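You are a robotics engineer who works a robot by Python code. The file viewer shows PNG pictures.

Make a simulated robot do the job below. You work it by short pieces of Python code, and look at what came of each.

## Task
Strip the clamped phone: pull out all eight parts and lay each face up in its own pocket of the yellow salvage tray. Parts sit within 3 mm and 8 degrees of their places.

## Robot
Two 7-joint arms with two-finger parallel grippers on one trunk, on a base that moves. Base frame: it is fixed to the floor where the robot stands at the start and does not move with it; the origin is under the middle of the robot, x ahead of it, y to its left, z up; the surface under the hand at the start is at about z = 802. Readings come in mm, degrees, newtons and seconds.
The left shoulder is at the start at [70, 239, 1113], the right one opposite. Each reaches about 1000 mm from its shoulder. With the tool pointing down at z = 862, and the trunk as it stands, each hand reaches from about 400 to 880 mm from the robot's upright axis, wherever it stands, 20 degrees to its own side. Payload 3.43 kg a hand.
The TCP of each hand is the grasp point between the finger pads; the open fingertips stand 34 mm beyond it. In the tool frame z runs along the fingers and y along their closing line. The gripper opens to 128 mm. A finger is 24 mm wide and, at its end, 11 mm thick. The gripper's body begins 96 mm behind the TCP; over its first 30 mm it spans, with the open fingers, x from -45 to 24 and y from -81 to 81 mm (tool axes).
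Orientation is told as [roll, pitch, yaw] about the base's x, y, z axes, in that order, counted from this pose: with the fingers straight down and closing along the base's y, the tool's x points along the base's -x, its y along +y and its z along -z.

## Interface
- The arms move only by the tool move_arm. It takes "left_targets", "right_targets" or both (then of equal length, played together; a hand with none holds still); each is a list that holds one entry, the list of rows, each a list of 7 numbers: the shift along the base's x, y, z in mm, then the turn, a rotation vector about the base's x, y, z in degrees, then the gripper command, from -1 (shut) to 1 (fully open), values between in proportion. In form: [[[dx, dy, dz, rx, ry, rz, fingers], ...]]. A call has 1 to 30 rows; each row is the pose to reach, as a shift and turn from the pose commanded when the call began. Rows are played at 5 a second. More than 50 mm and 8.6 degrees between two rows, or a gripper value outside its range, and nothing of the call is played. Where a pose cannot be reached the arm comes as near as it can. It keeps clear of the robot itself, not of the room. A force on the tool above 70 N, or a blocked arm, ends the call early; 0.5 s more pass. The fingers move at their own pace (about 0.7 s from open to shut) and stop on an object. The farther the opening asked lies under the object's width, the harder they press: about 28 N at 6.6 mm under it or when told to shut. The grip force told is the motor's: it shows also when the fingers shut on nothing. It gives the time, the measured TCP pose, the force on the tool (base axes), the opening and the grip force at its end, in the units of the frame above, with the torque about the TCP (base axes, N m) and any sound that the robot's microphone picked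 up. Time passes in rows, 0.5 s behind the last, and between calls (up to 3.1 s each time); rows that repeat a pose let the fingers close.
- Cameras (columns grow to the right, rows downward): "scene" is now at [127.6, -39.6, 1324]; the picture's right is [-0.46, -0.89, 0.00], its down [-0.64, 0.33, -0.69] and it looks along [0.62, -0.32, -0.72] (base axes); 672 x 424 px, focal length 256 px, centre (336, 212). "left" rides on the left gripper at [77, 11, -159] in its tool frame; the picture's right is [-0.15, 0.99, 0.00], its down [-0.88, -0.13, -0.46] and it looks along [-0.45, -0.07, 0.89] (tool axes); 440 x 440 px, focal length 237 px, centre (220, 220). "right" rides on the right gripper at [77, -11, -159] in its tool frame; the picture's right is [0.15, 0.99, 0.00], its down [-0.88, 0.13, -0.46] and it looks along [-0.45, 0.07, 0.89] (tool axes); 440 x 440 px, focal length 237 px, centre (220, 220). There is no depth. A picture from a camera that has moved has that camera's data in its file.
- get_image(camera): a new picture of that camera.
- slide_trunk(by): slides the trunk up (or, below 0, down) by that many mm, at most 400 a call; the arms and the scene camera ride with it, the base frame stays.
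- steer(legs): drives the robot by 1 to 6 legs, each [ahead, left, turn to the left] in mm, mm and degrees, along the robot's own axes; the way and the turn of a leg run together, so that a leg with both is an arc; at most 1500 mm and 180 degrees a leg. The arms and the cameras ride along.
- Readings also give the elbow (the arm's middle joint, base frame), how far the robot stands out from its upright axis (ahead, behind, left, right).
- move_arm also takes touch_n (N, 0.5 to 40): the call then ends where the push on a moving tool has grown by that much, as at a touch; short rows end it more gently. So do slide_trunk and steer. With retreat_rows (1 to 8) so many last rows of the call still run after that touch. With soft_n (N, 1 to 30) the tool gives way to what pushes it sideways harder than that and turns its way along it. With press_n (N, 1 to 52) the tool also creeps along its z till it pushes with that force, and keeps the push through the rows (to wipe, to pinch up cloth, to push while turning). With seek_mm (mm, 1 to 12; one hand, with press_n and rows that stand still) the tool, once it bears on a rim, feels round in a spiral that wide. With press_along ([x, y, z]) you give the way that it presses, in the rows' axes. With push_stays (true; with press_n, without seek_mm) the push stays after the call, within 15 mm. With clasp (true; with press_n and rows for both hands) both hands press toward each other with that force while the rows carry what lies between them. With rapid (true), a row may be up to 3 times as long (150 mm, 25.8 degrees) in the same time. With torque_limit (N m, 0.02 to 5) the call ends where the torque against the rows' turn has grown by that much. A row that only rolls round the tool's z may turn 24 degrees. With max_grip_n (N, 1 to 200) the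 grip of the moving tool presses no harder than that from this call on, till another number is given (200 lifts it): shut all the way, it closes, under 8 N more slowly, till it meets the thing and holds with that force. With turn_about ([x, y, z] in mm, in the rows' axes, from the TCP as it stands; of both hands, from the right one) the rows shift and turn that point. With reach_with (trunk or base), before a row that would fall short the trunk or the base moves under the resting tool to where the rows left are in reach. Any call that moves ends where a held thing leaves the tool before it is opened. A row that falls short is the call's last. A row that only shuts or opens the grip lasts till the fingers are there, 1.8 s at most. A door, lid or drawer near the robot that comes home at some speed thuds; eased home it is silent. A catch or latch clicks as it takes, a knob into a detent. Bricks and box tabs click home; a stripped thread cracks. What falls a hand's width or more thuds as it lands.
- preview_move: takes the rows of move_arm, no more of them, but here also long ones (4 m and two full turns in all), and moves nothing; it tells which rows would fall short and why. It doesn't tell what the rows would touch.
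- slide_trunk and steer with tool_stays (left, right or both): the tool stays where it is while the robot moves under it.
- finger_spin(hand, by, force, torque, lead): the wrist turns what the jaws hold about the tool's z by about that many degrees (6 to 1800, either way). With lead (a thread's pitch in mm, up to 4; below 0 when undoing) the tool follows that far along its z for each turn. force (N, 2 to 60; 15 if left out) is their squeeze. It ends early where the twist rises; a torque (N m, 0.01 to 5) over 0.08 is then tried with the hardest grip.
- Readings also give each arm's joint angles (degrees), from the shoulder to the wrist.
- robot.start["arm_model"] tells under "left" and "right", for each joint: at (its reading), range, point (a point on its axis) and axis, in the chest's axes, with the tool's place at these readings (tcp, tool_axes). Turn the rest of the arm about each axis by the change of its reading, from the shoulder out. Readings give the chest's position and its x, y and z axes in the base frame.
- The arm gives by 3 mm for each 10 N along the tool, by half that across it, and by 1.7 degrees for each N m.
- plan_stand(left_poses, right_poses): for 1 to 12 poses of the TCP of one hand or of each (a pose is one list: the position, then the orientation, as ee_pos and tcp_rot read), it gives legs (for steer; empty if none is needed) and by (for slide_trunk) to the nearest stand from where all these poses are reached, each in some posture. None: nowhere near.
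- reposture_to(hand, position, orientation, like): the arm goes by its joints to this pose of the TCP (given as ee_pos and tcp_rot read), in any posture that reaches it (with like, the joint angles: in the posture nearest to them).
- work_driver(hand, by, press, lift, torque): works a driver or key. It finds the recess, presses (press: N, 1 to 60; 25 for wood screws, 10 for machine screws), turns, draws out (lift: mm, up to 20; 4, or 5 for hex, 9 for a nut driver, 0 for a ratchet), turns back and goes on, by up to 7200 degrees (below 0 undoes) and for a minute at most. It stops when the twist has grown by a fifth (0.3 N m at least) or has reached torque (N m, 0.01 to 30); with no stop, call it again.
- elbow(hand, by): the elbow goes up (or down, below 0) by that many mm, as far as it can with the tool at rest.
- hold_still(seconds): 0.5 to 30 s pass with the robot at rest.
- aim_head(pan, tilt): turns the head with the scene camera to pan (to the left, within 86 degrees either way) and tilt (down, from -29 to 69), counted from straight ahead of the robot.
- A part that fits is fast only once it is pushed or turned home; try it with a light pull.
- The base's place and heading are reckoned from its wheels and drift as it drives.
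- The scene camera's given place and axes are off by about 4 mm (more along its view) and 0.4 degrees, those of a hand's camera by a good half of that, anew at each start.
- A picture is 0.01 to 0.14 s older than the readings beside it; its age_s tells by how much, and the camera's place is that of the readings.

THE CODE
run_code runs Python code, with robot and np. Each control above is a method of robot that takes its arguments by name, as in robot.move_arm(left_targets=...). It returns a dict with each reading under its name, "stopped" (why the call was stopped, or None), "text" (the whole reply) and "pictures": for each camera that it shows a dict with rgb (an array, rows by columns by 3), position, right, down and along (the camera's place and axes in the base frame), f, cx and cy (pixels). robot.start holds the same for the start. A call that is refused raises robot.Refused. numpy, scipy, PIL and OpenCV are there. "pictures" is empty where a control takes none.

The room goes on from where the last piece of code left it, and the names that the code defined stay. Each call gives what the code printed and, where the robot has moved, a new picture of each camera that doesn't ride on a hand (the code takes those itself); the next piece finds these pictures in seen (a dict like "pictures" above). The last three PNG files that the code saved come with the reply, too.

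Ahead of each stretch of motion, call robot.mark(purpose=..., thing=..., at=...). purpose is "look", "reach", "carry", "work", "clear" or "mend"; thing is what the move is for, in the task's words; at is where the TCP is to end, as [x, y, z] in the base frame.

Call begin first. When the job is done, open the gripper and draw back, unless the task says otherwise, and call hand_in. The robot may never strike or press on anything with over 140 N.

Request:
begin()

```text
The code runs in /workdir/runs/start0.
t: 0.0
left_ee_pos: [623.9, 12.3, 1085.3]
left_tcp_rot: [0.1, 0.1, -0.1]
left_ft_force: [0.0, -0.1, -0.2]
left_wrist_torque: [-0.01, 0.02, 0.0]
left_gripper_width: 128.3
left_gripper_force: 0.1
left_joint angles: [102.4, 12.7, -75.6, 80.3, -80.6, 108.5, -109.4]
left_elbow: [485.6, 303.9, 1209.5]
right_ee_pos: [499.5, -413.8, 1045.6]
right_tcp_rot: [0.1, 0.0, 0.0]
right_ft_force: [0.6, -0.5, 0.0]
right_wrist_torque: [-0.03, -0.02, -0.03]
right_gripper_width: 127.8
right_gripper_force: 0.0
right_joint angles: [-22.3, 128.5, 23.5, 111.8, 122.0, -74.3, 32.7]
right_elbow: [205.3, -565.8, 1360.0]
trunk travel left (down, up): [-594.0, 346.0]
robot x, y, heading: [1.0, -2.4, -0.0]
stands out: [674.0, 299.0, 379.0, 657.0]
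chest position: [4.8, -0.5, 1112.8]
chest axes: [[1.0, 0.0, -0.0039], [0.0, 1.0, 0.0015], [0.0039, -0.0015, 1.0]]
head pan, tilt: [-27.5, 45.8]
at 0 s; pictures: scene
```

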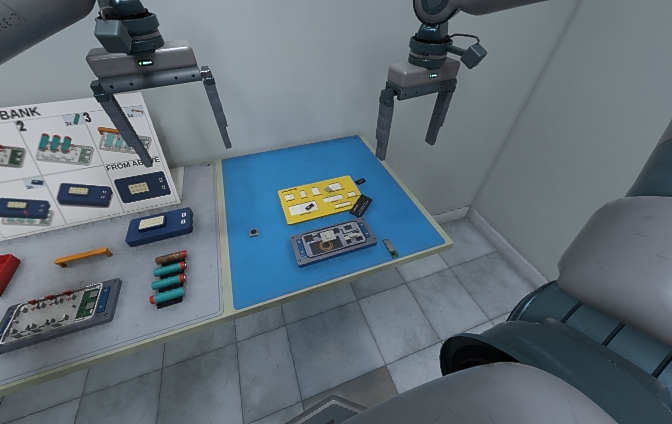

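```python
from PIL import Image
import cv2, json
print({k:(v if k not in('pictures',) else None) for k,v in robot.start.items()})
def save(p,name,scale=2,crop=None):
    im=p['rgb']
    if crop: im=im[crop[1]:crop[3],crop[0]:crop[2]]
    im=cv2.resize(np.ascontiguousarray(im),None,fx=scale,fy=scale,interpolation=cv2.INTER_CUBIC)
    Image.fromarray(im).save(name)
P={}
for c in ['scene','left','right']:
    r=robot.get_image(camera=c)
    P[c]=r['pictures'][c]
    print(c,{k:v for k,v in P[c].items() if k!='rgb'})
save(P['scene'],'s.png',5,(230,150,440,290))
save(P['left'],'l.png',2)
save(P['right'],'r.png',2)
```

```text
{'stopped': None, 'text': 't: 0.0\nleft_ee_pos: [623.9, 12.3, 1085.3]\nleft_tcp_rot: [0.1, 0.1, -0.1]\nleft_ft_force: [0.0, -0.1, -0.2]\nleft_wrist_torque: [-0.01, 0.02, 0.0]\nleft_gripper_width: 128.3\nleft_gripper_force: 0.1\nleft_joint angles: [102.4, 12.7, -75.6, 80.3, -80.6, 108.5, -109.4]\nleft_elbow: [485.6, 303.9, 1209.5]\nright_ee_pos: [499.5, -413.8, 1045.6]\nright_tcp_rot: [0.1, 0.0, 0.0]\nright_ft_force: [0.6, -0.5, 0.0]\nright_wrist_torque: [-0.03, -0.02, -0.03]\nright_gripper_width: 127.8\nright_gripper_force: 0.0\nright_joint angles: [-22.3, 128.5, 23.5, 111.8, 122.0, -74.3, 32.7]\nright_elbow: [205.3, -565.8, 1360.0]\ntrunk travel left (down, up): [-594.0, 346.0]\nrobot x, y, heading: [1.0, -2.4, -0.0]\nstands out: [674.0, 299.0, 379.0, 657.0]\nchest position: [4.8, -0.5, 1112.8]\nchest axes: [[1.0, 0.0, -0.0039], [0.0, 1.0, 0.0015], [0.0039, -0.0015, 1.0]]\nhead pan, tilt: [-27.5, 45.8]', 't': 0.0, 'left_ee_pos': [623.9, 12.3, 1085.3], 'left_tcp_rot': [0.1, 0.1, -0.1], 'left_ft_force': [0.0, -0.1, -0.2], 'left_wrist_torque': [-0.01, 0.02, 0.0], 'left_gripper_width': 128.3, 'left_gripper_force': 0.1, 'left_joint angles': [102.4, 12.7, -75.6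, 80.3, -80.6, 108.5, -109.4], 'left_elbow': [485.6, 303.9, 1209.5], 'right_ee_pos': [499.5, -413.8, 1045.6], 'right_tcp_rot': [0.1, 0.0, 0.0], 'right_ft_force': [0.6, -0.5, 0.0], 'right_wrist_torque': [-0.03, -0.02, -0.03], 'right_gripper_width': 127.8, 'right_gripper_force': 0.0, 'right_joint angles': [-22.3, 128.5, 23.5, 111.8, 122.0, -74.3, 32.7], 'right_elbow': [205.3, -565.8, 1360.0], 'trunk travel left (down, up)': [-594.0, 346.0], 'robot x, y, heading': [1.0, -2.4, -0.0], 'stands out': [674.0, 299.0, 379.0, 657.0], 'chest position': [4.8, -0.5, 1112.8], 'chest axes': [[1.0, 0.0, -0.0039], [0.0, 1.0, 0.0015], [0.0039, -0.0015, 1.0]], 'head pan, tilt': [-27.5, 45.8], 'pictures': None, 'arm_model': {'left': {'at': [102.37, 12.73, -75.63, 80.28, -80.6, 108.54, -109.39], 'range': [[-66.0, 170.0], [-23.0, 147.0], [-147.0, 147.0], [2.0, 144.0], [-164.0, 164.0], [-115.0, 115.0], [-172.0, 172.0]], 'point': [[65.6, 164.9, 0.4], [65.6, 241.1, 0.3], [188.0, 269.4, 27.6], [478.5, 304.8, 100.7], [541.9, 220.8, 140.6], [613.5, 16.3, 214.2], [613.9, 16.1, 159.2]], 'axis': [[0.0, -1.0, 0.0015], [-0.218, 0.0014, 0.9759], [-0.952, -0.2206, -0.2123], [0.2646, -0.2434, -0.9331], [-0.3127, 0.8937, -0.3218], [0.9432, 0.3321, 0.0058], [-0.0068, 0.0019, 1.0]], 'slides': [False, False, False, False, False, False, False], 'tcp': [615.1, 15.8, -21.8], 'tool_axes': [[-1.0, -0.0001, -0.0068], [-0.0001, 1.0, -0.0019], [0.0068, -0.0019, -1.0]]}, 'right': {'at': [-22.3, 128.46, 23.46, 111.78, 122.03, -74.27, 32.71], 'range': [[-66.0, 170.0], [-23.0, 147.0], [-147.0, 147.0], [2.0, 144.0], [-164.0, 164.0], [-115.0, 115.0], [-172.0, 172.0]], 'point': [[65.6, -161.7, 0.9], [65.6, -237.8, 1.0], [95.7, -338.3, 75.2], [197.3, -564.8, 246.6], [303.5, -529.5, 234.7], [489.3, -410.4, 173.7], [489.6, -410.5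, 118.7]], 'axis': [[0.0, -1.0, 0.0015], [-0.9267, 0.0006, 0.3758], [0.2337, -0.7822, 0.5776], [-0.0991, 0.5718, 0.8144], [0.8115, 0.5201, -0.2665], [0.5408, -0.8411, 0.0051], [0.0068, -0.0017, -1.0]], 'slides': [False, False, False, False, False, False, False], 'tcp': [490.9, -410.8, -62.3], 'tool_axes': [[-1.0, -0.0005, -0.0068], [-0.0005, 1.0, -0.0017], [0.0068, -0.0017, -1.0]]}}}
scene {'position': array([ 127.6,  -39.6, 1324. ]), 'right': array([-4.613e-01, -8.872e-01,  5.000e-04]), 'down': array([-0.6385,  0.3316, -0.6945]), 'along': array([ 0.616 , -0.3207, -0.7195]), 'f': 255.8, 'cx': 336.0, 'cy': 212.0, 'age_s': 0.022}
left {'position': array([ 548.8,   23.2, 1244.7]), 'right': array([1.452e-01, 9.894e-01, 1.000e-04]), 'down': array([ 0.881 , -0.1293,  0.4551]), 'along': array([ 0.4504, -0.0661, -0.8904]), 'f': 237.4, 'cx': 220.0, 'cy': 220.0, 'age_s': 0.038}
right {'position': array([ 420.8, -425.8, 1205.8]), 'right': array([-0.1466,  0.9892,  0.0021]), 'down': array([0.881 , 0.1296, 0.4551]), 'along': array([ 0.4499,  0.0686, -0.8904]), 'f': 237.4, 'cx': 220.0, 'cy': 220.0, 'age_s': 0.021}
at 0 s; pictures: s.png, l.png, r.png
```

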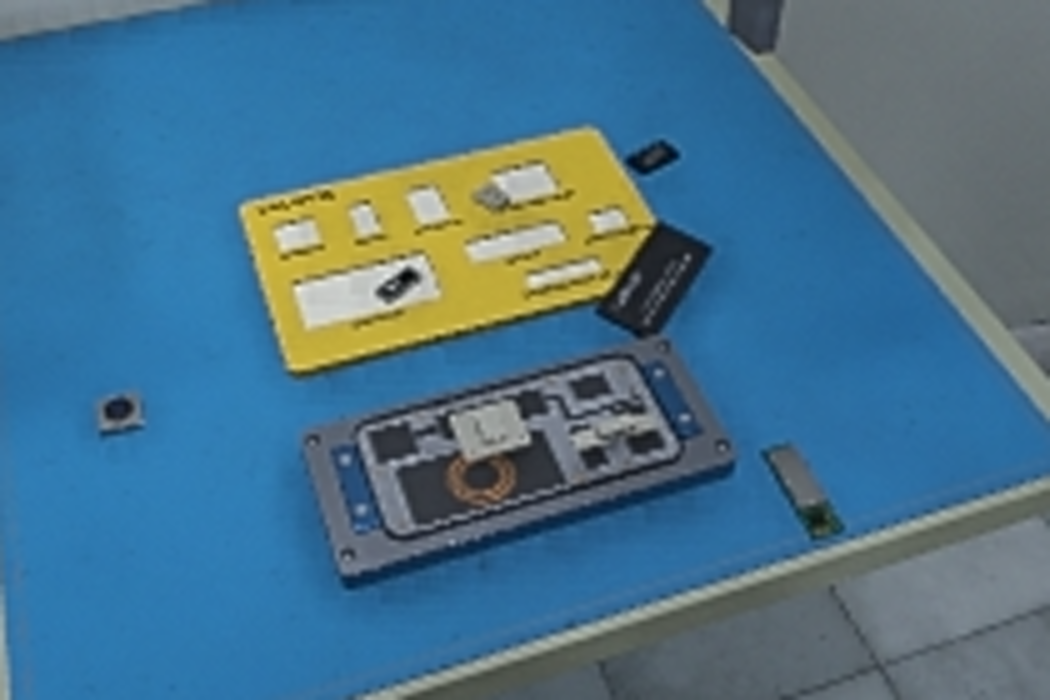

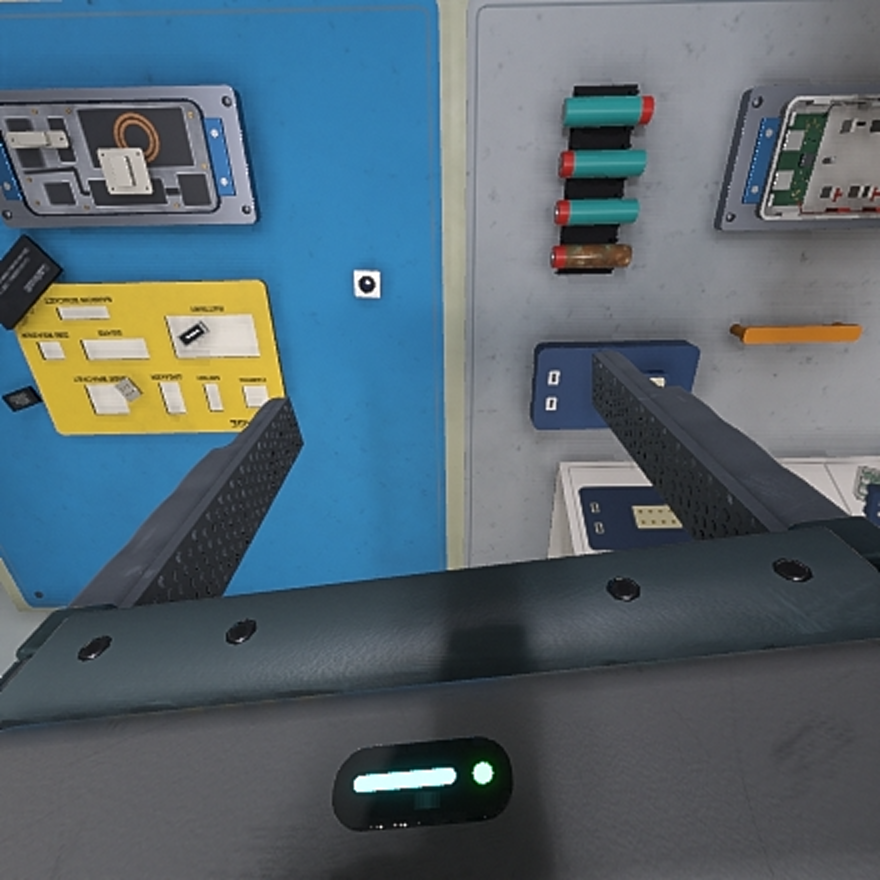

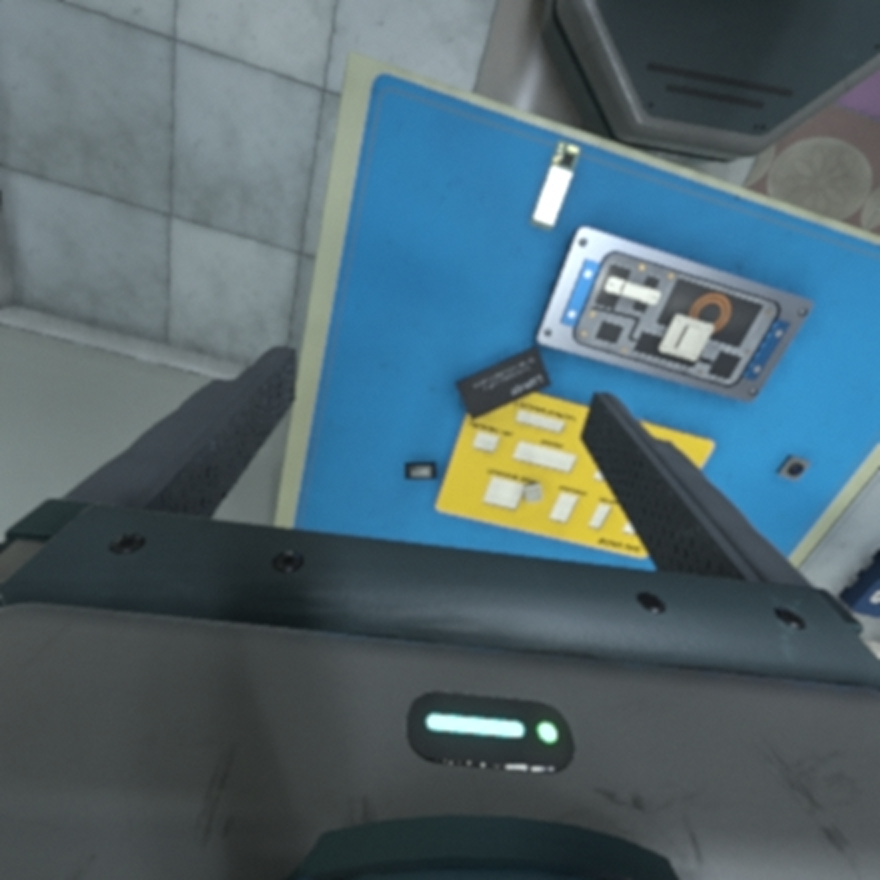

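```python
def ray(p,u,v):
    d=p['along']+p['right']*(u-p['cx'])/p['f']+p['down']*(v-p['cy'])/p['f']
    return d/np.linalg.norm(d)
def onz(p,u,v,z):
    d=ray(p,u,v); return p['position']+d*(z-p['position'][2])/d[2]
def proj(p,X):
    X=np.asarray(X,float)-p['position']
    w=X@p['along']
    return np.stack([p['cx']+p['f']*(X@p['right'])/w,p['cy']+p['f']*(X@p['down'])/w],-1)
def ortho(p,z,x0,x1,y0,y1,s=3,name=None,grid=20):
    # picture: up = +x, left = +y
    xs=x1-(np.arange(int((x1-x0)*s))+.5)/s; ys=y1-(np.arange(int((y1-y0)*s))+.5)/s
    X,Y=np.meshgrid(xs,ys,indexing='ij')
    uv=proj(p,np.stack([X,Y,np.full_like(X,z)],-1)).astype(np.float32)
    im=cv2.remap(np.ascontiguousarray(p['rgb']),uv[...,0]-OFF,uv[...,1]-OFF,cv2.INTER_CUBIC)
    raw=im.copy()
    if name:
        if grid:
            for x in np.arange(np.ceil(x0/grid)*grid,x1,grid):
                r=int((x1-x)*s); cv2.line(im,(0,r),(10,r),(255,0,0),1); cv2.putText(im,'%d'%x,(12,r+4),0,0.4,(255,0,0),1)
                for y in np.arange(np.ceil(y0/grid)*grid,y1,grid):
                    c=int((y1-y)*s); cv2.circle(im,(c,r),1,(255,0,0),-1)
            for y in np.arange(np.ceil(y0/grid)*grid,y1,grid):
                c=int((y1-y)*s); cv2.line(im,(c,0),(c,10),(255,0,0),1); cv2.putText(im,'%d'%y,(c-16,22),0,0.4,(255,0,0),1)
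        Image.fromarray(im).save(name)
    return raw
OFF=0.5
ortho(P['left'],806,380,720,-400,-20,3,'ol.png');
ortho(P['right'],806,340,720,-440,-20,2.7,'or.png');
ortho(P['scene'],806,340,720,-440,-20,2.7,'os.png');
```

```text
at 0 s; pictures: ol.png, or.png, os.png
```

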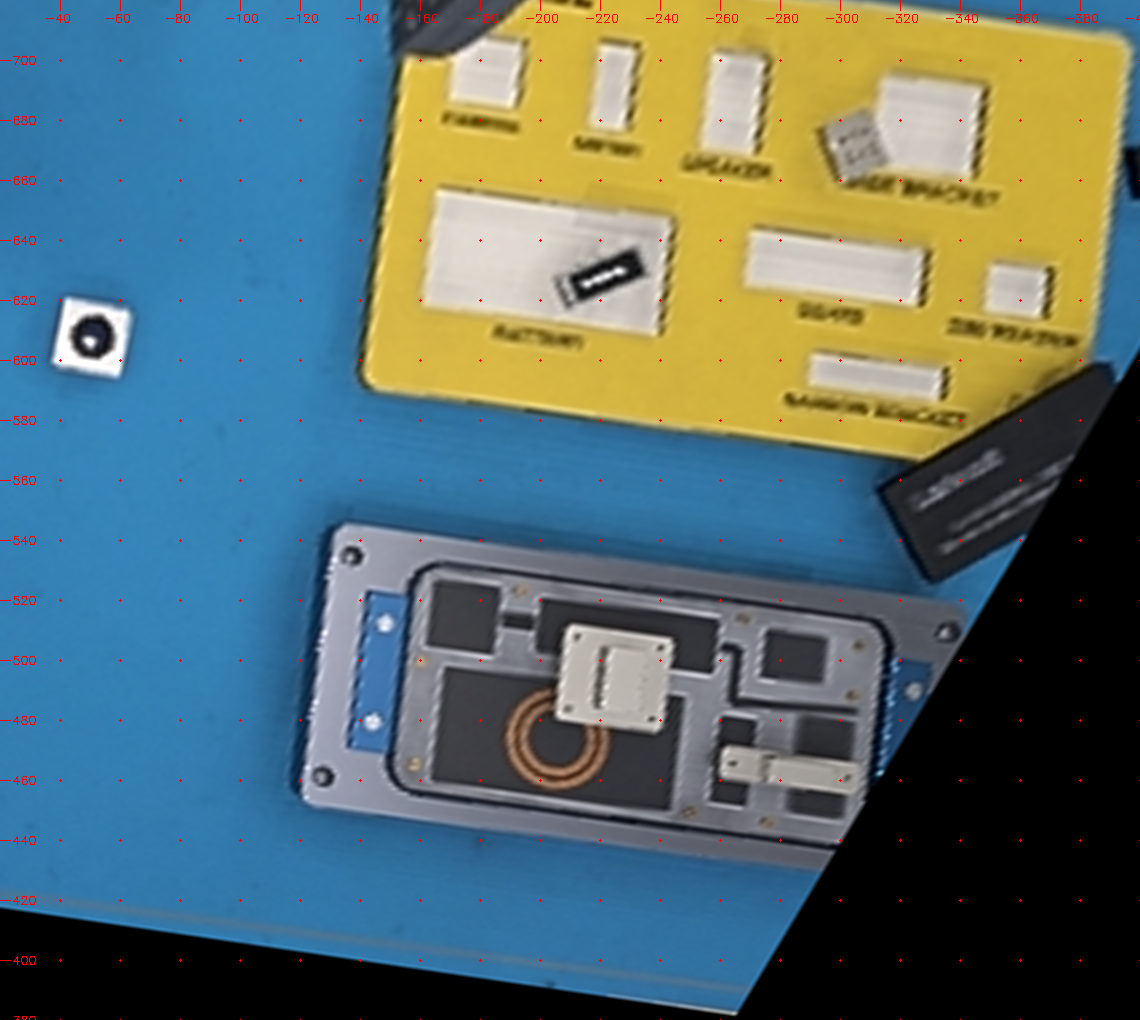

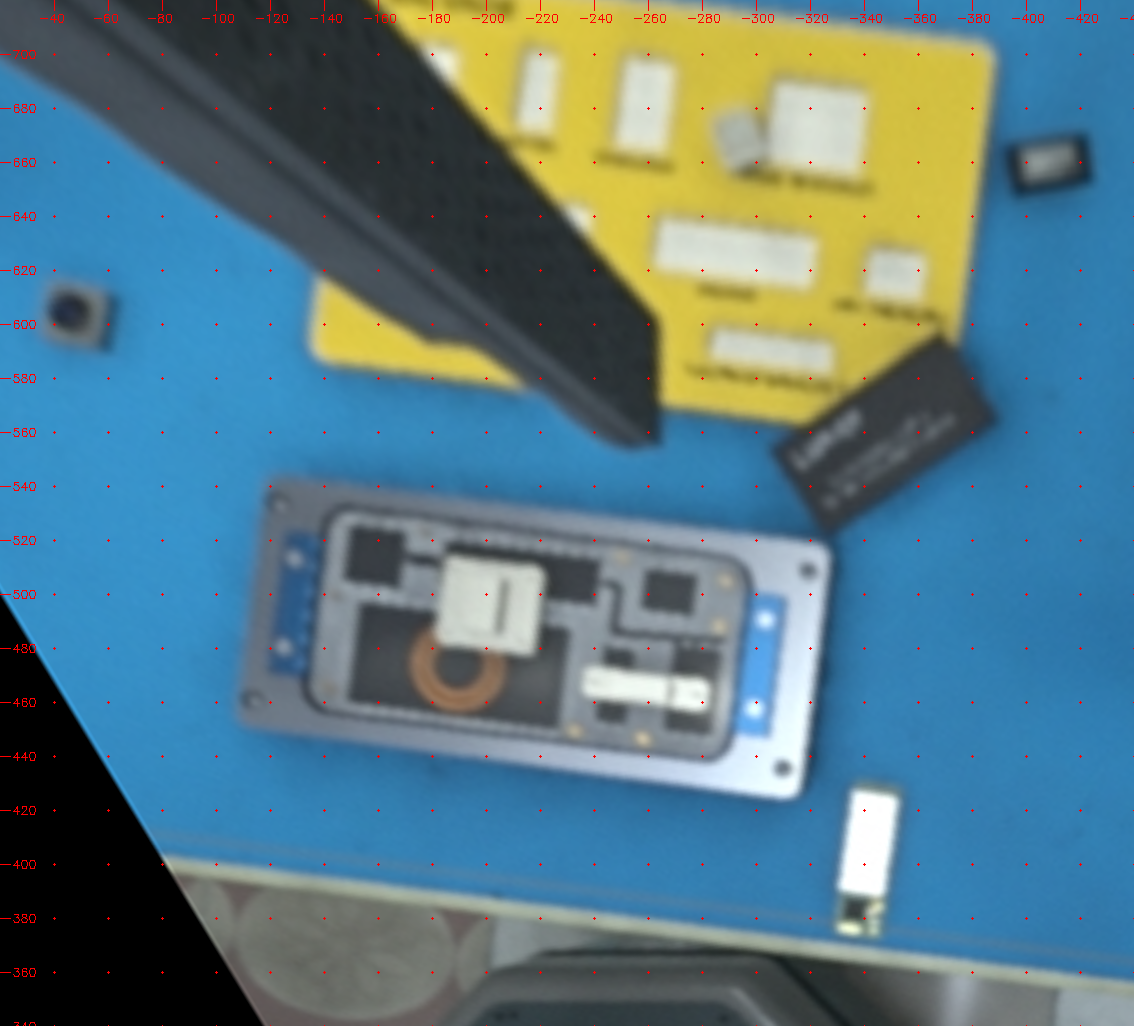

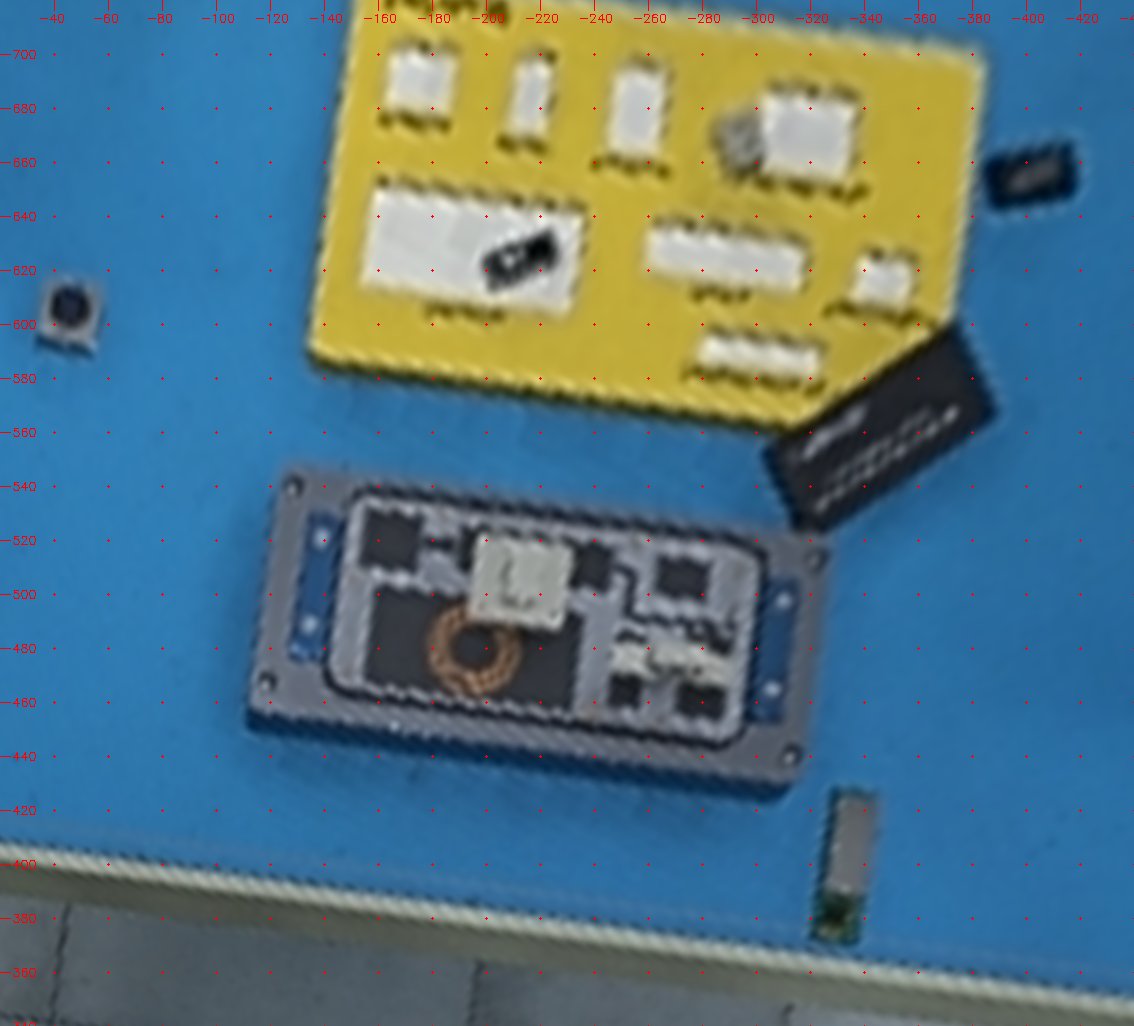

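```python
def grab(c,n=6):
    ps=[robot.get_image(camera=c) for i in range(n)]
    p=dict(ps[-1]['pictures'][c]); a=np.mean([q['pictures'][c]['rgb'].astype(np.float32) for q in ps],0)
    p['rgbf']=a; p['rgb']=np.clip(a+.5,0,255).astype(np.uint8)
    p['sd']=np.std([q['pictures'][c]['rgb'].astype(np.float32) for q in ps],0).mean()
    return p,ps[-1]
for c in ['scene','left','right']:
    P[c],r=grab(c,4); print(c,P[c]['sd'])
print(r.keys(), r['text'])
save(P['left'],'l.png',6,(0,35,200,225))
save(P['right'],'r.png',5,(190,60,415,285))
save(P['scene'],'s.png',8,(270,168,405,272))
```

```text
scene 0.6029658
left 3.6238558
right 5.360107
dict_keys(['stopped', 'text', 'taken', 'pictures']) taken
at 0 s; pictures: l.png, r.png, s.png
```

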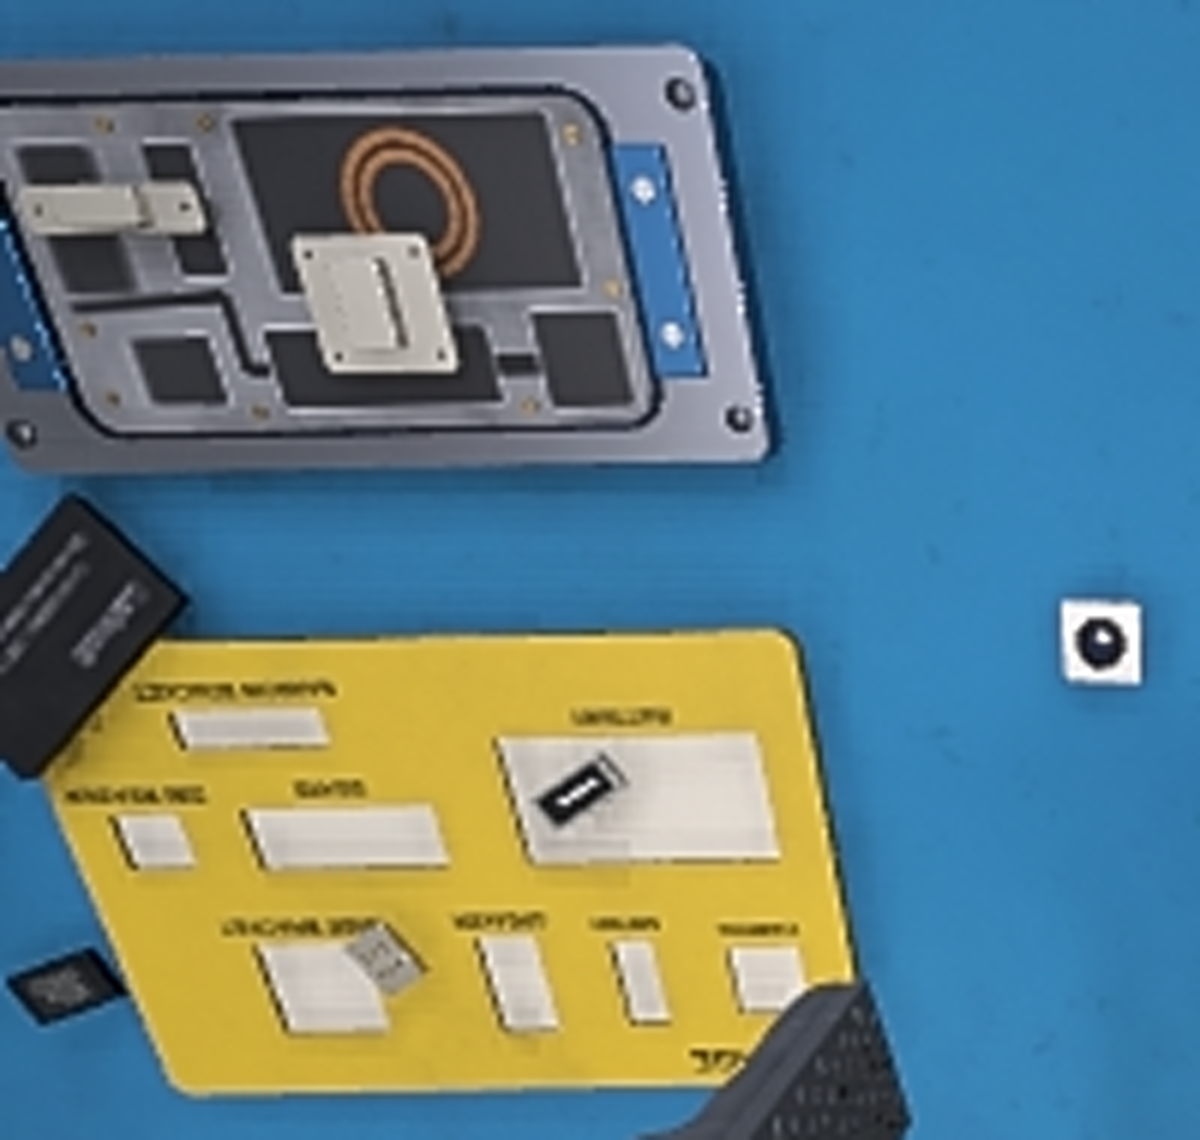

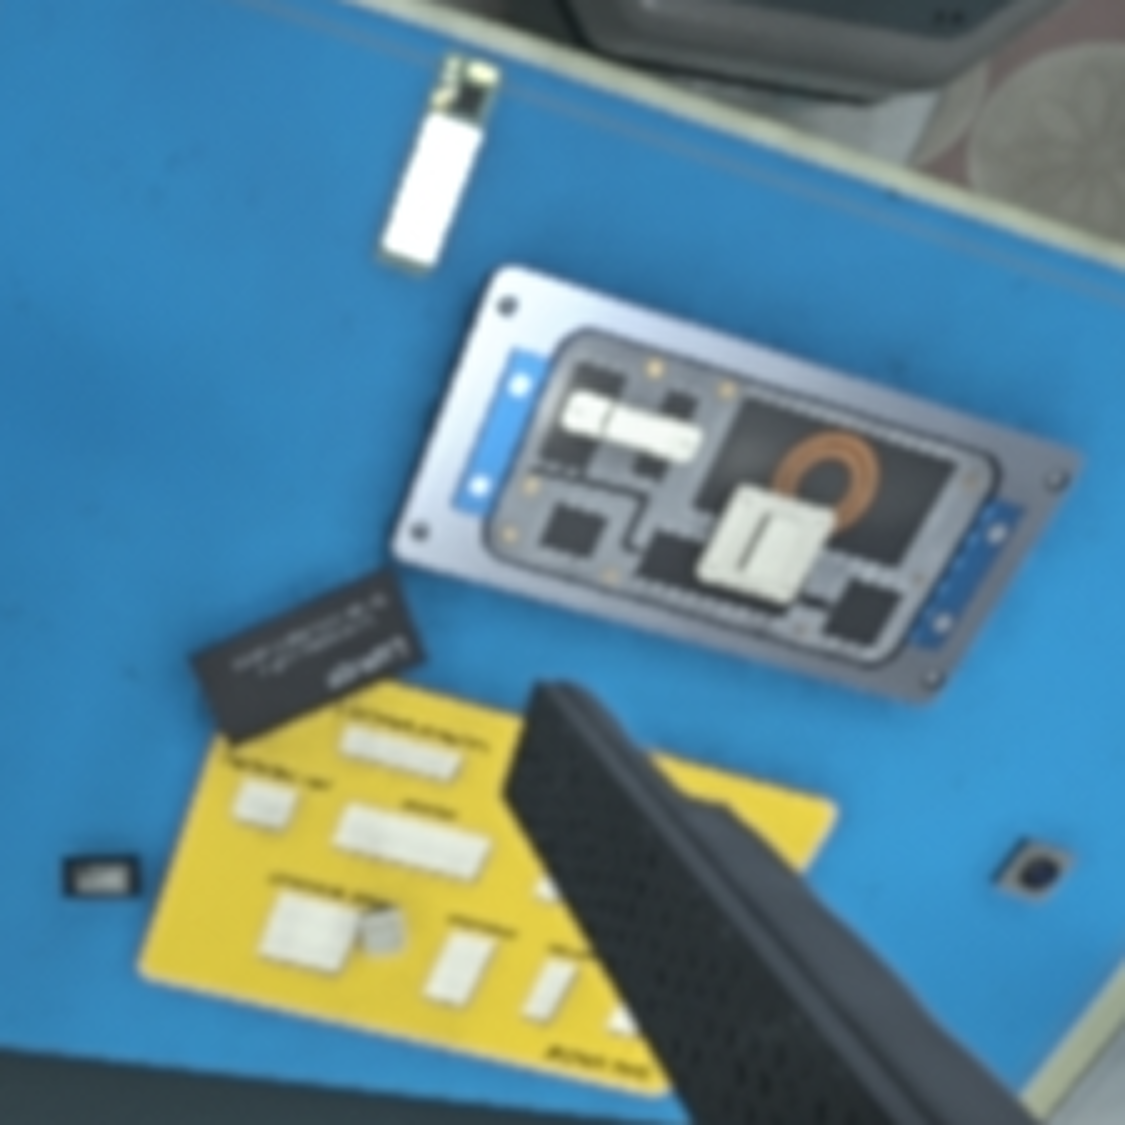

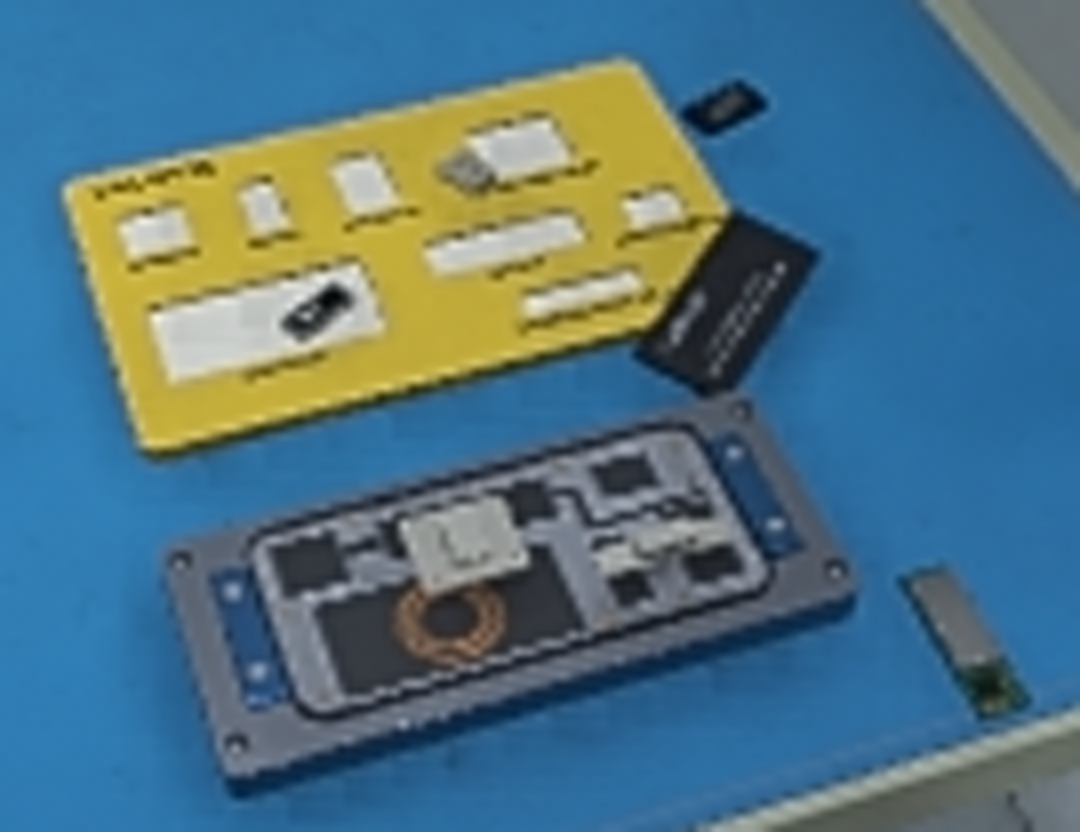

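```python
import time
t=time.time(); P['right'],_=grab('right',32); print(time.time()-t)
P['left'],_=grab('left',16)
def deconv(a,sig=1.0,k=0.01):
    pad=16
    b=np.pad(a,((pad,pad),(pad,pad),(0,0)),mode='reflect')
    fy=np.fft.fftfreq(b.shape[0])[:,None]; fx=np.fft.fftfreq(b.shape[1])[None,:]
    H=np.exp(-2*np.pi**2*sig**2*(fx**2+fy**2))
    W=H/(H*H+k)*(1+k)
    o=np.real(np.fft.ifft2(np.fft.fft2(b,axes=(0,1))*W[...,None],axes=(0,1)))
    return o[pad:-pad,pad:-pad]
for i,(sg,k) in enumerate([(0.8,0.005),(1.0,0.003),(1.2,0.003)]):
    q=dict(P['right']); q['rgb']=np.clip(deconv(P['right']['rgbf'],sg,k),0,255).astype(np.uint8)
    save(q,'d%d.png'%i,5,(190,60,415,285))
```

```text
7.146470069885254
at 0 s; pictures: d0.png, d1.png, d2.png
```

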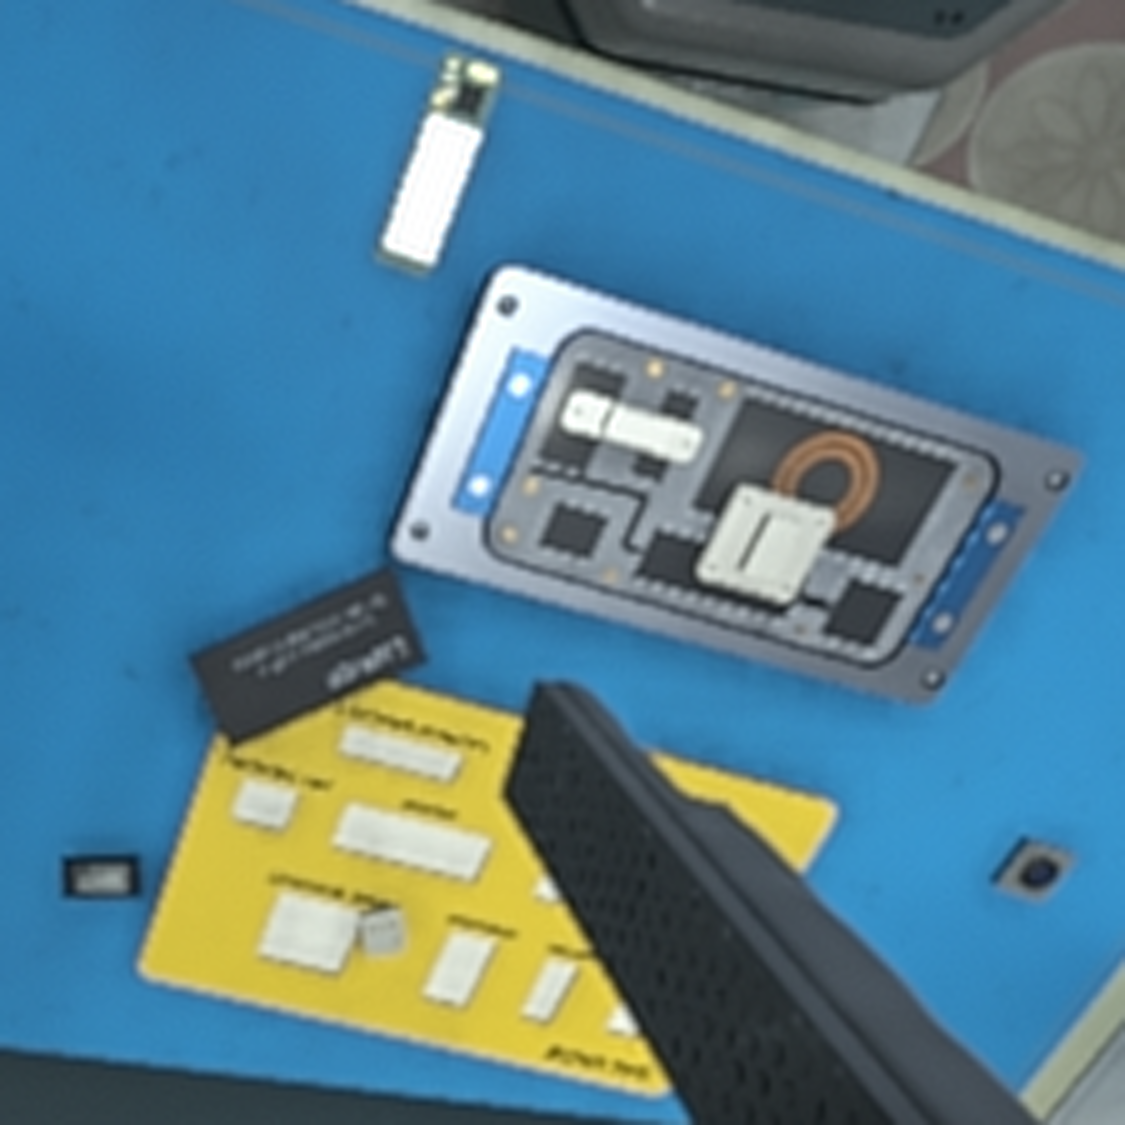

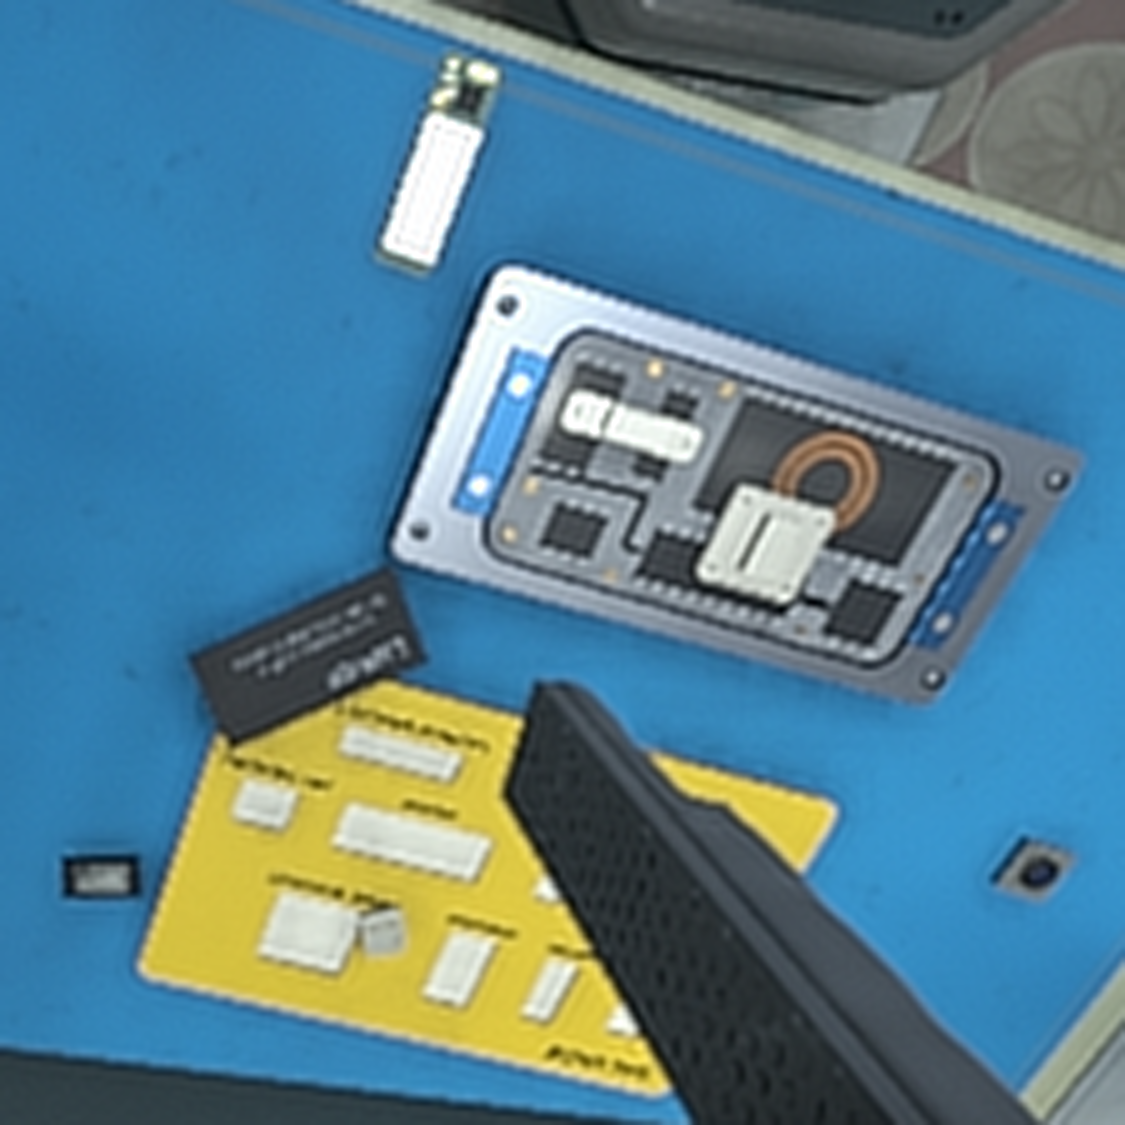

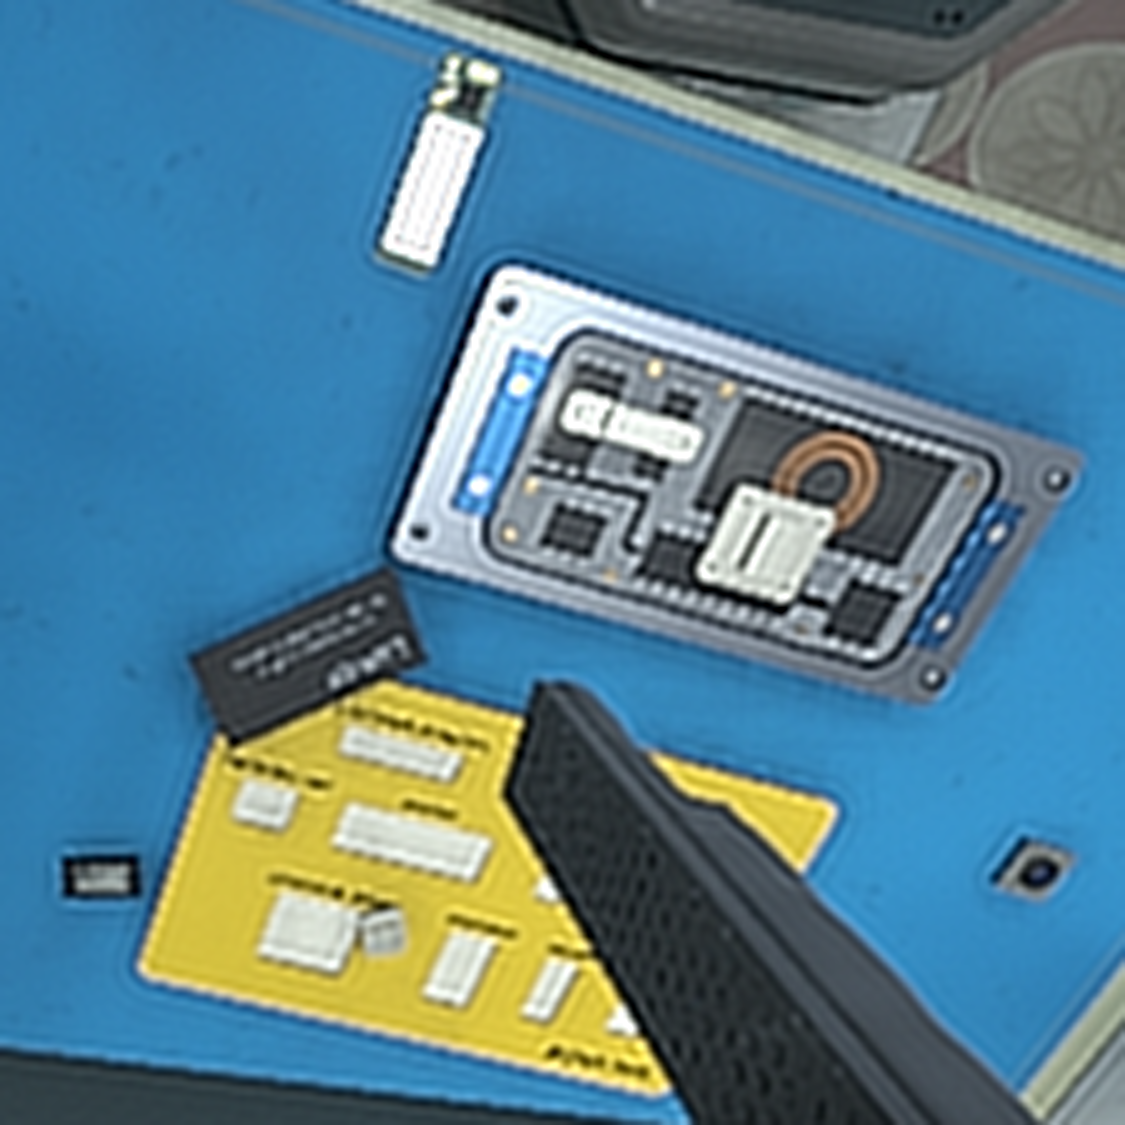

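```python
def tri(obs):
    A=np.zeros((3,3));b=np.zeros(3)
    for p,u,v in obs:
        d=ray(p,u,v); M=np.eye(3)-np.outer(d,d); A+=M; b+=M@p['position']
    X=np.linalg.solve(A,b)
    return X,[np.round(proj(p,X)-[u,v],2) for p,u,v in obs]
P0=dict(P)
cL=lambda x,y:(P0['left'],x/6,35+y/6); cR=lambda x,y:(P0['right'],190+x/5,60+y/5); cS=lambda x,y:(P0['scene'],270+x/8,168+y/8)
F={'scrNL':[cL(681,94),cR(1057,479),cS(236,744)],'scrFL':[cL(740,418),cR(932,679),cS(180,562)],'scrFR':[cL(22,433),cR(419,531),cS(741,411)],
'bLN':[cL(644,188),cR(997,531),cS(259,671)],'bLF':[cL(674,334),cR(942,623),cS(234,591)],'bRF':[cL(21,349),cR(480,485),cS(735,453)],
'g1':[cL(104,124),cR(655,368)],'g2':[cL(206,123),cR(727,389)],'g3':[cL(571,133),cR(969,482)],'g4':[cL(613,289),cR(918,578)],'g5':[cL(89,328),cR(531,485)],'g6':[cL(113,398),cR(510,534)],'g7':[cL(260,412),cR(611,575)],'g8':[cL(530,405),cR(801,629)],
'lens':[cL(1101,642),cR(1040,872)],'w1':[cL(308,254),cR(748,500)],'w2':[cL(414,251),cR(819,521)],'w3':[cL(441,356),cR(786,590)],'w4':[cL(338,357),cR(715,570)],
'n1':[cL(38,209),cR(578,412)],'n2':[cL(185,206),cR(686,443)],
'pSIM':[cL(154,842),cR(265,803),cS(654,209)],'pBoard':[cL(347,838),cR(411,841),cS(503,245)],'pNar':[cL(251,728),cR(400,752),cS(581,294)],'pSpk':[cL(518,983),cR(460,968),cS(364,183)],'pMot':[cL(642,981),cR(550,988),cS(264,207)],
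'spk':[cL(65,987),cR(101,878),cS(725,106)],'sim':[cL(385,958),cR(383,930),cS(466,172)],'batc1':[cL(74,495),cR(390,567)],'batc2':[cL(180,600),cR(427,662)],'batc3':[cL(25,780),cR(234,747),cS(736,211)]}
for k,o in F.items():
    X,e=tri(o[:2]); X3,e3=tri(o); print(k,X.round(1),e,X3.round(1))
```

```text
scrNL [ 461.1 -123.3  817.1] [array([-0.22, -1.76]), array([-1.02,  1.2 ])] [ 461.3 -120.9  815.6]
scrFL [ 532.5 -132.4  817. ] [array([-0.07, -1.5 ]), array([-0.8 ,  1.13])] [ 532.8 -130.2  815.2]
scrFR [ 507.7 -323.9  819.5] [array([-0.27, -1.7 ]), array([-0.73,  1.45])] [ 507.8 -322.1  815.6]
bLN [ 479.3 -137.7  821.4] [array([-0.2 , -1.66]), array([-0.94,  1.18])] [ 479.4 -135.6  819.8]
bLF [ 511.4 -141.4  821.5] [array([-0.12, -1.43]), array([-0.78,  1.05])] [ 511.4 -139.6  819.6]
bRF [ 489.6 -309.6  824. ] [array([-0.38, -1.87]), array([-0.82,  1.56])] [ 489.5 -307.9  820.1]
g1 [ 447.2 -265.   820.9] [array([-0.44, -1.64]), array([-0.78,  1.27])] [ 447.2 -265.   820.9]
g2 [ 450.2 -240.5  820. ] [array([-0.46, -1.87]), array([-0.92,  1.42])] [ 450.2 -240.5  820. ]
g3 [ 465.6 -152.4  819.3] [array([-0.21, -1.42]), array([-0.79,  1.01])] [ 465.6 -152.4  819.3]
g4 [ 498.7 -154.5  818.8] [array([-0.18, -1.72]), array([-0.93,  1.26])] [ 498.7 -154.5  818.8]
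g5 [ 487.5 -292.3  820.5] [array([-0.33, -1.66]), array([-0.74,  1.36])] [ 487.5 -292.3  820.5]
g6 [ 503.8 -294.5  820.7] [array([-0.26, -1.55]), array([-0.69,  1.29])] [ 503.8 -294.5  820.7]
g7 [ 512.4 -257.4  820.7] [array([-0.23, -1.68]), array([-0.78,  1.37])] [ 512.4 -257.4  820.7]
g8 [ 521.3 -186.3  819. ] [array([-0.14, -1.56]), array([-0.79,  1.21])] [ 521.3 -186.3  819. ]
lens [604.4 -49.6 809.5] [array([ 0.1 , -1.45]), array([-0.75,  1.11])] [604.4 -49.6 809.5]
w1 [ 481.  -224.6  826.4] [array([-0.33, -1.79]), array([-0.89,  1.37])] [ 481.  -224.6  826.4]
w2 [ 484.2 -198.7  825. ] [array([-0.27, -1.69]), array([-0.87,  1.27])] [ 484.2 -198.7  825. ]
w3 [ 507.5 -201.   826.2] [array([-0.21, -1.7 ]), array([-0.85,  1.31])] [ 507.5 -201.   826.2]
w4 [ 504.1 -227.1  827.1] [array([-0.23, -1.57]), array([-0.77,  1.23])] [ 504.1 -227.1  827.1]
n1 [ 462.6 -286.6  826.7] [array([-0.4 , -1.57]), array([-0.72,  1.25])] [ 462.6 -286.6  826.7]
n2 [ 466.9 -250.3  826.3] [array([-0.4 , -1.79]), array([-0.86,  1.39])] [ 466.9 -250.3  826.3]
pSIM [ 619.2 -353.3  810.8] [array([ 0.14, -1.86]), array([-0.74,  1.73])] [ 619.7 -352.2  806.2]
pBoard [ 627.3 -294.5  809.5] [array([ 0.12, -1.64]), array([-0.65,  1.49])] [ 627.9 -292.8  805.6]
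pNar [ 591.1 -307.8  809.6] [array([ 0.02, -1.67]), array([-0.69,  1.49])] [ 591.6 -306.1  805.6]
pSpk [ 681.2 -260.6  810.2] [array([ 0.2 , -1.48]), array([-0.55,  1.37])] [ 681.8 -259.3  807. ]
pMot [ 686.6 -220.9  808.9] [array([ 0.2 , -1.59]), array([-0.59,  1.45])] [ 687.1 -219.7  806.2]
spk [ 661.6 -409.8  808. ] [array([ 0.27, -1.46]), array([-0.58,  1.42])] [ 662.3 -409.3  803.8]
sim [ 665.6 -297.   813.9] [array([ 0.2 , -1.52]), array([-0.58,  1.42])] [ 666.3 -295.6  810.4]
batc1 [ 523.6 -327.6  808.1] [array([-0.19, -1.51]), array([-0.64,  1.31])] [ 523.6 -327.6  808.1]
batc2 [ 553.9 -308.   813.3] [array([-0.09, -1.62]), array([-0.69,  1.41])] [ 553.9 -308.   813.3]
batc3 [ 593.4 -370.8  822.7] [array([ 0.09, -2.28]), array([-0.9,  2.1])] [ 593.6 -370.4  818.3]
at 0 s; pictures: none, as the robot has not moved
```

```python
from scipy.spatial.transform import Rotation as Ro
R0=np.diag([-1.,1,-1])
def Rt(rpy): return Ro.from_euler('xyz',rpy,degrees=True).as_matrix()@R0
S=dict(robot.start)
def pose(h): return np.array(S[h+'_ee_pos'],float),np.array(S[h+'_tcp_rot'],float)
def g_of(w): return float(np.clip(w/64-1,-1,1))
for h in ['left','right']:
    p,r=pose(h); R=Rt(r); c=P0[h]
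    print(h,R.T@(c['position']-p),R.T@c['right'],R.T@c['down'],R.T@c['along'])
    w=S[h+'_gripper_width']
    im=c['rgb'] if h=='left' else np.clip(deconv(c['rgbf'],.9,.004),0,255).astype(np.uint8)
    im=(255*(im/255.)**0.7).astype(np.uint8)
    im=cv2.resize(im[150:300,90:360],None,fx=5,fy=5,interpolation=cv2.INTER_CUBIC)
    for sy in(-1,1):
        for sx in (-1,1):
            for zz in (34,0):
                uv=proj(c,p+R@np.array([12*sx,sy*w/2,zz])); print(sx,sy,zz,uv.round(1))
                cv2.circle(im,(int((uv[0]-90)*5),int((uv[1]-150)*5)),2,(255,0,0),-1)
    Image.fromarray(im).save(h+'.png')
def prev(h,poses):
    p,r=pose(h)
    rows=[list(np.array(q[:3])-p)+[0,0,q[3]-r[2],0] for q in poses]
    print(robot.preview_move(**{h+'_targets':[[[float(x) for x in r] for r in rows]]})['text'])
prev('left',[[605,-48,880,-8],[605,-48,836,-8],[605,-48,880,-8],[693,-180,880,-6],[693,-180,840,-6]])
prev('right',[[626,-218,880,-67],[626,-218,840,-67],[687,-220,880,-6],[687,-220,840,-6],[560,-350,880,-60],[630,-198,860,-96],[660,-408,860,-80],[400,-340,836,-8],[627,-293,850,-96]])
```

```text
left [  75.39700062   11.04686893 -159.24961219] [-0.14347256  0.98965102  0.00137686] [-0.88042869 -0.12696499 -0.45685962] [-0.45206803 -0.06686637  0.889497  ]
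-1 -1 34 [152.4 218. ]
-1 -1 0 [141.4 237.5]
1 -1 34 [144.9 193.5]
1 -1 0 [131.9 210. ]
-1 1 34 [294.6 199.3]
-1 1 0 [307.3 216.6]
1 1 34 [294.6 172.7]
1 1 0 [308.1 186.3]
right [  78.7         -11.72038012 -160.22069994] [ 1.46600000e-01  9.89202159e-01 -3.73517982e-04] [-0.881       0.1303941  -0.45487311] [-0.4499      0.06704586  0.89051837]
-1 -1 34 [146.6 202.8]
-1 -1 0 [134.3 220.3]
1 -1 34 [146.8 176.7]
1 -1 0 [133.8 190.6]
-1 1 34 [286.6 221.5]
-1 1 0 [297.4 241.3]
1 1 34 [294.1 197.5]
1 1 0 [306.8 214.3]
every row is in reach
right hand would fall short: row 2, 3, 4, 5, 6 (row 2: joint 1, 2 at its end (1 is at the shoulder); short by 32.0 mm and 0.0 degrees; another posture of the arm reaches the last pose; with reach_with the robot looks for a place from which the rows are in reach)
at 0 s; pictures: scene, left.png, right.png
```

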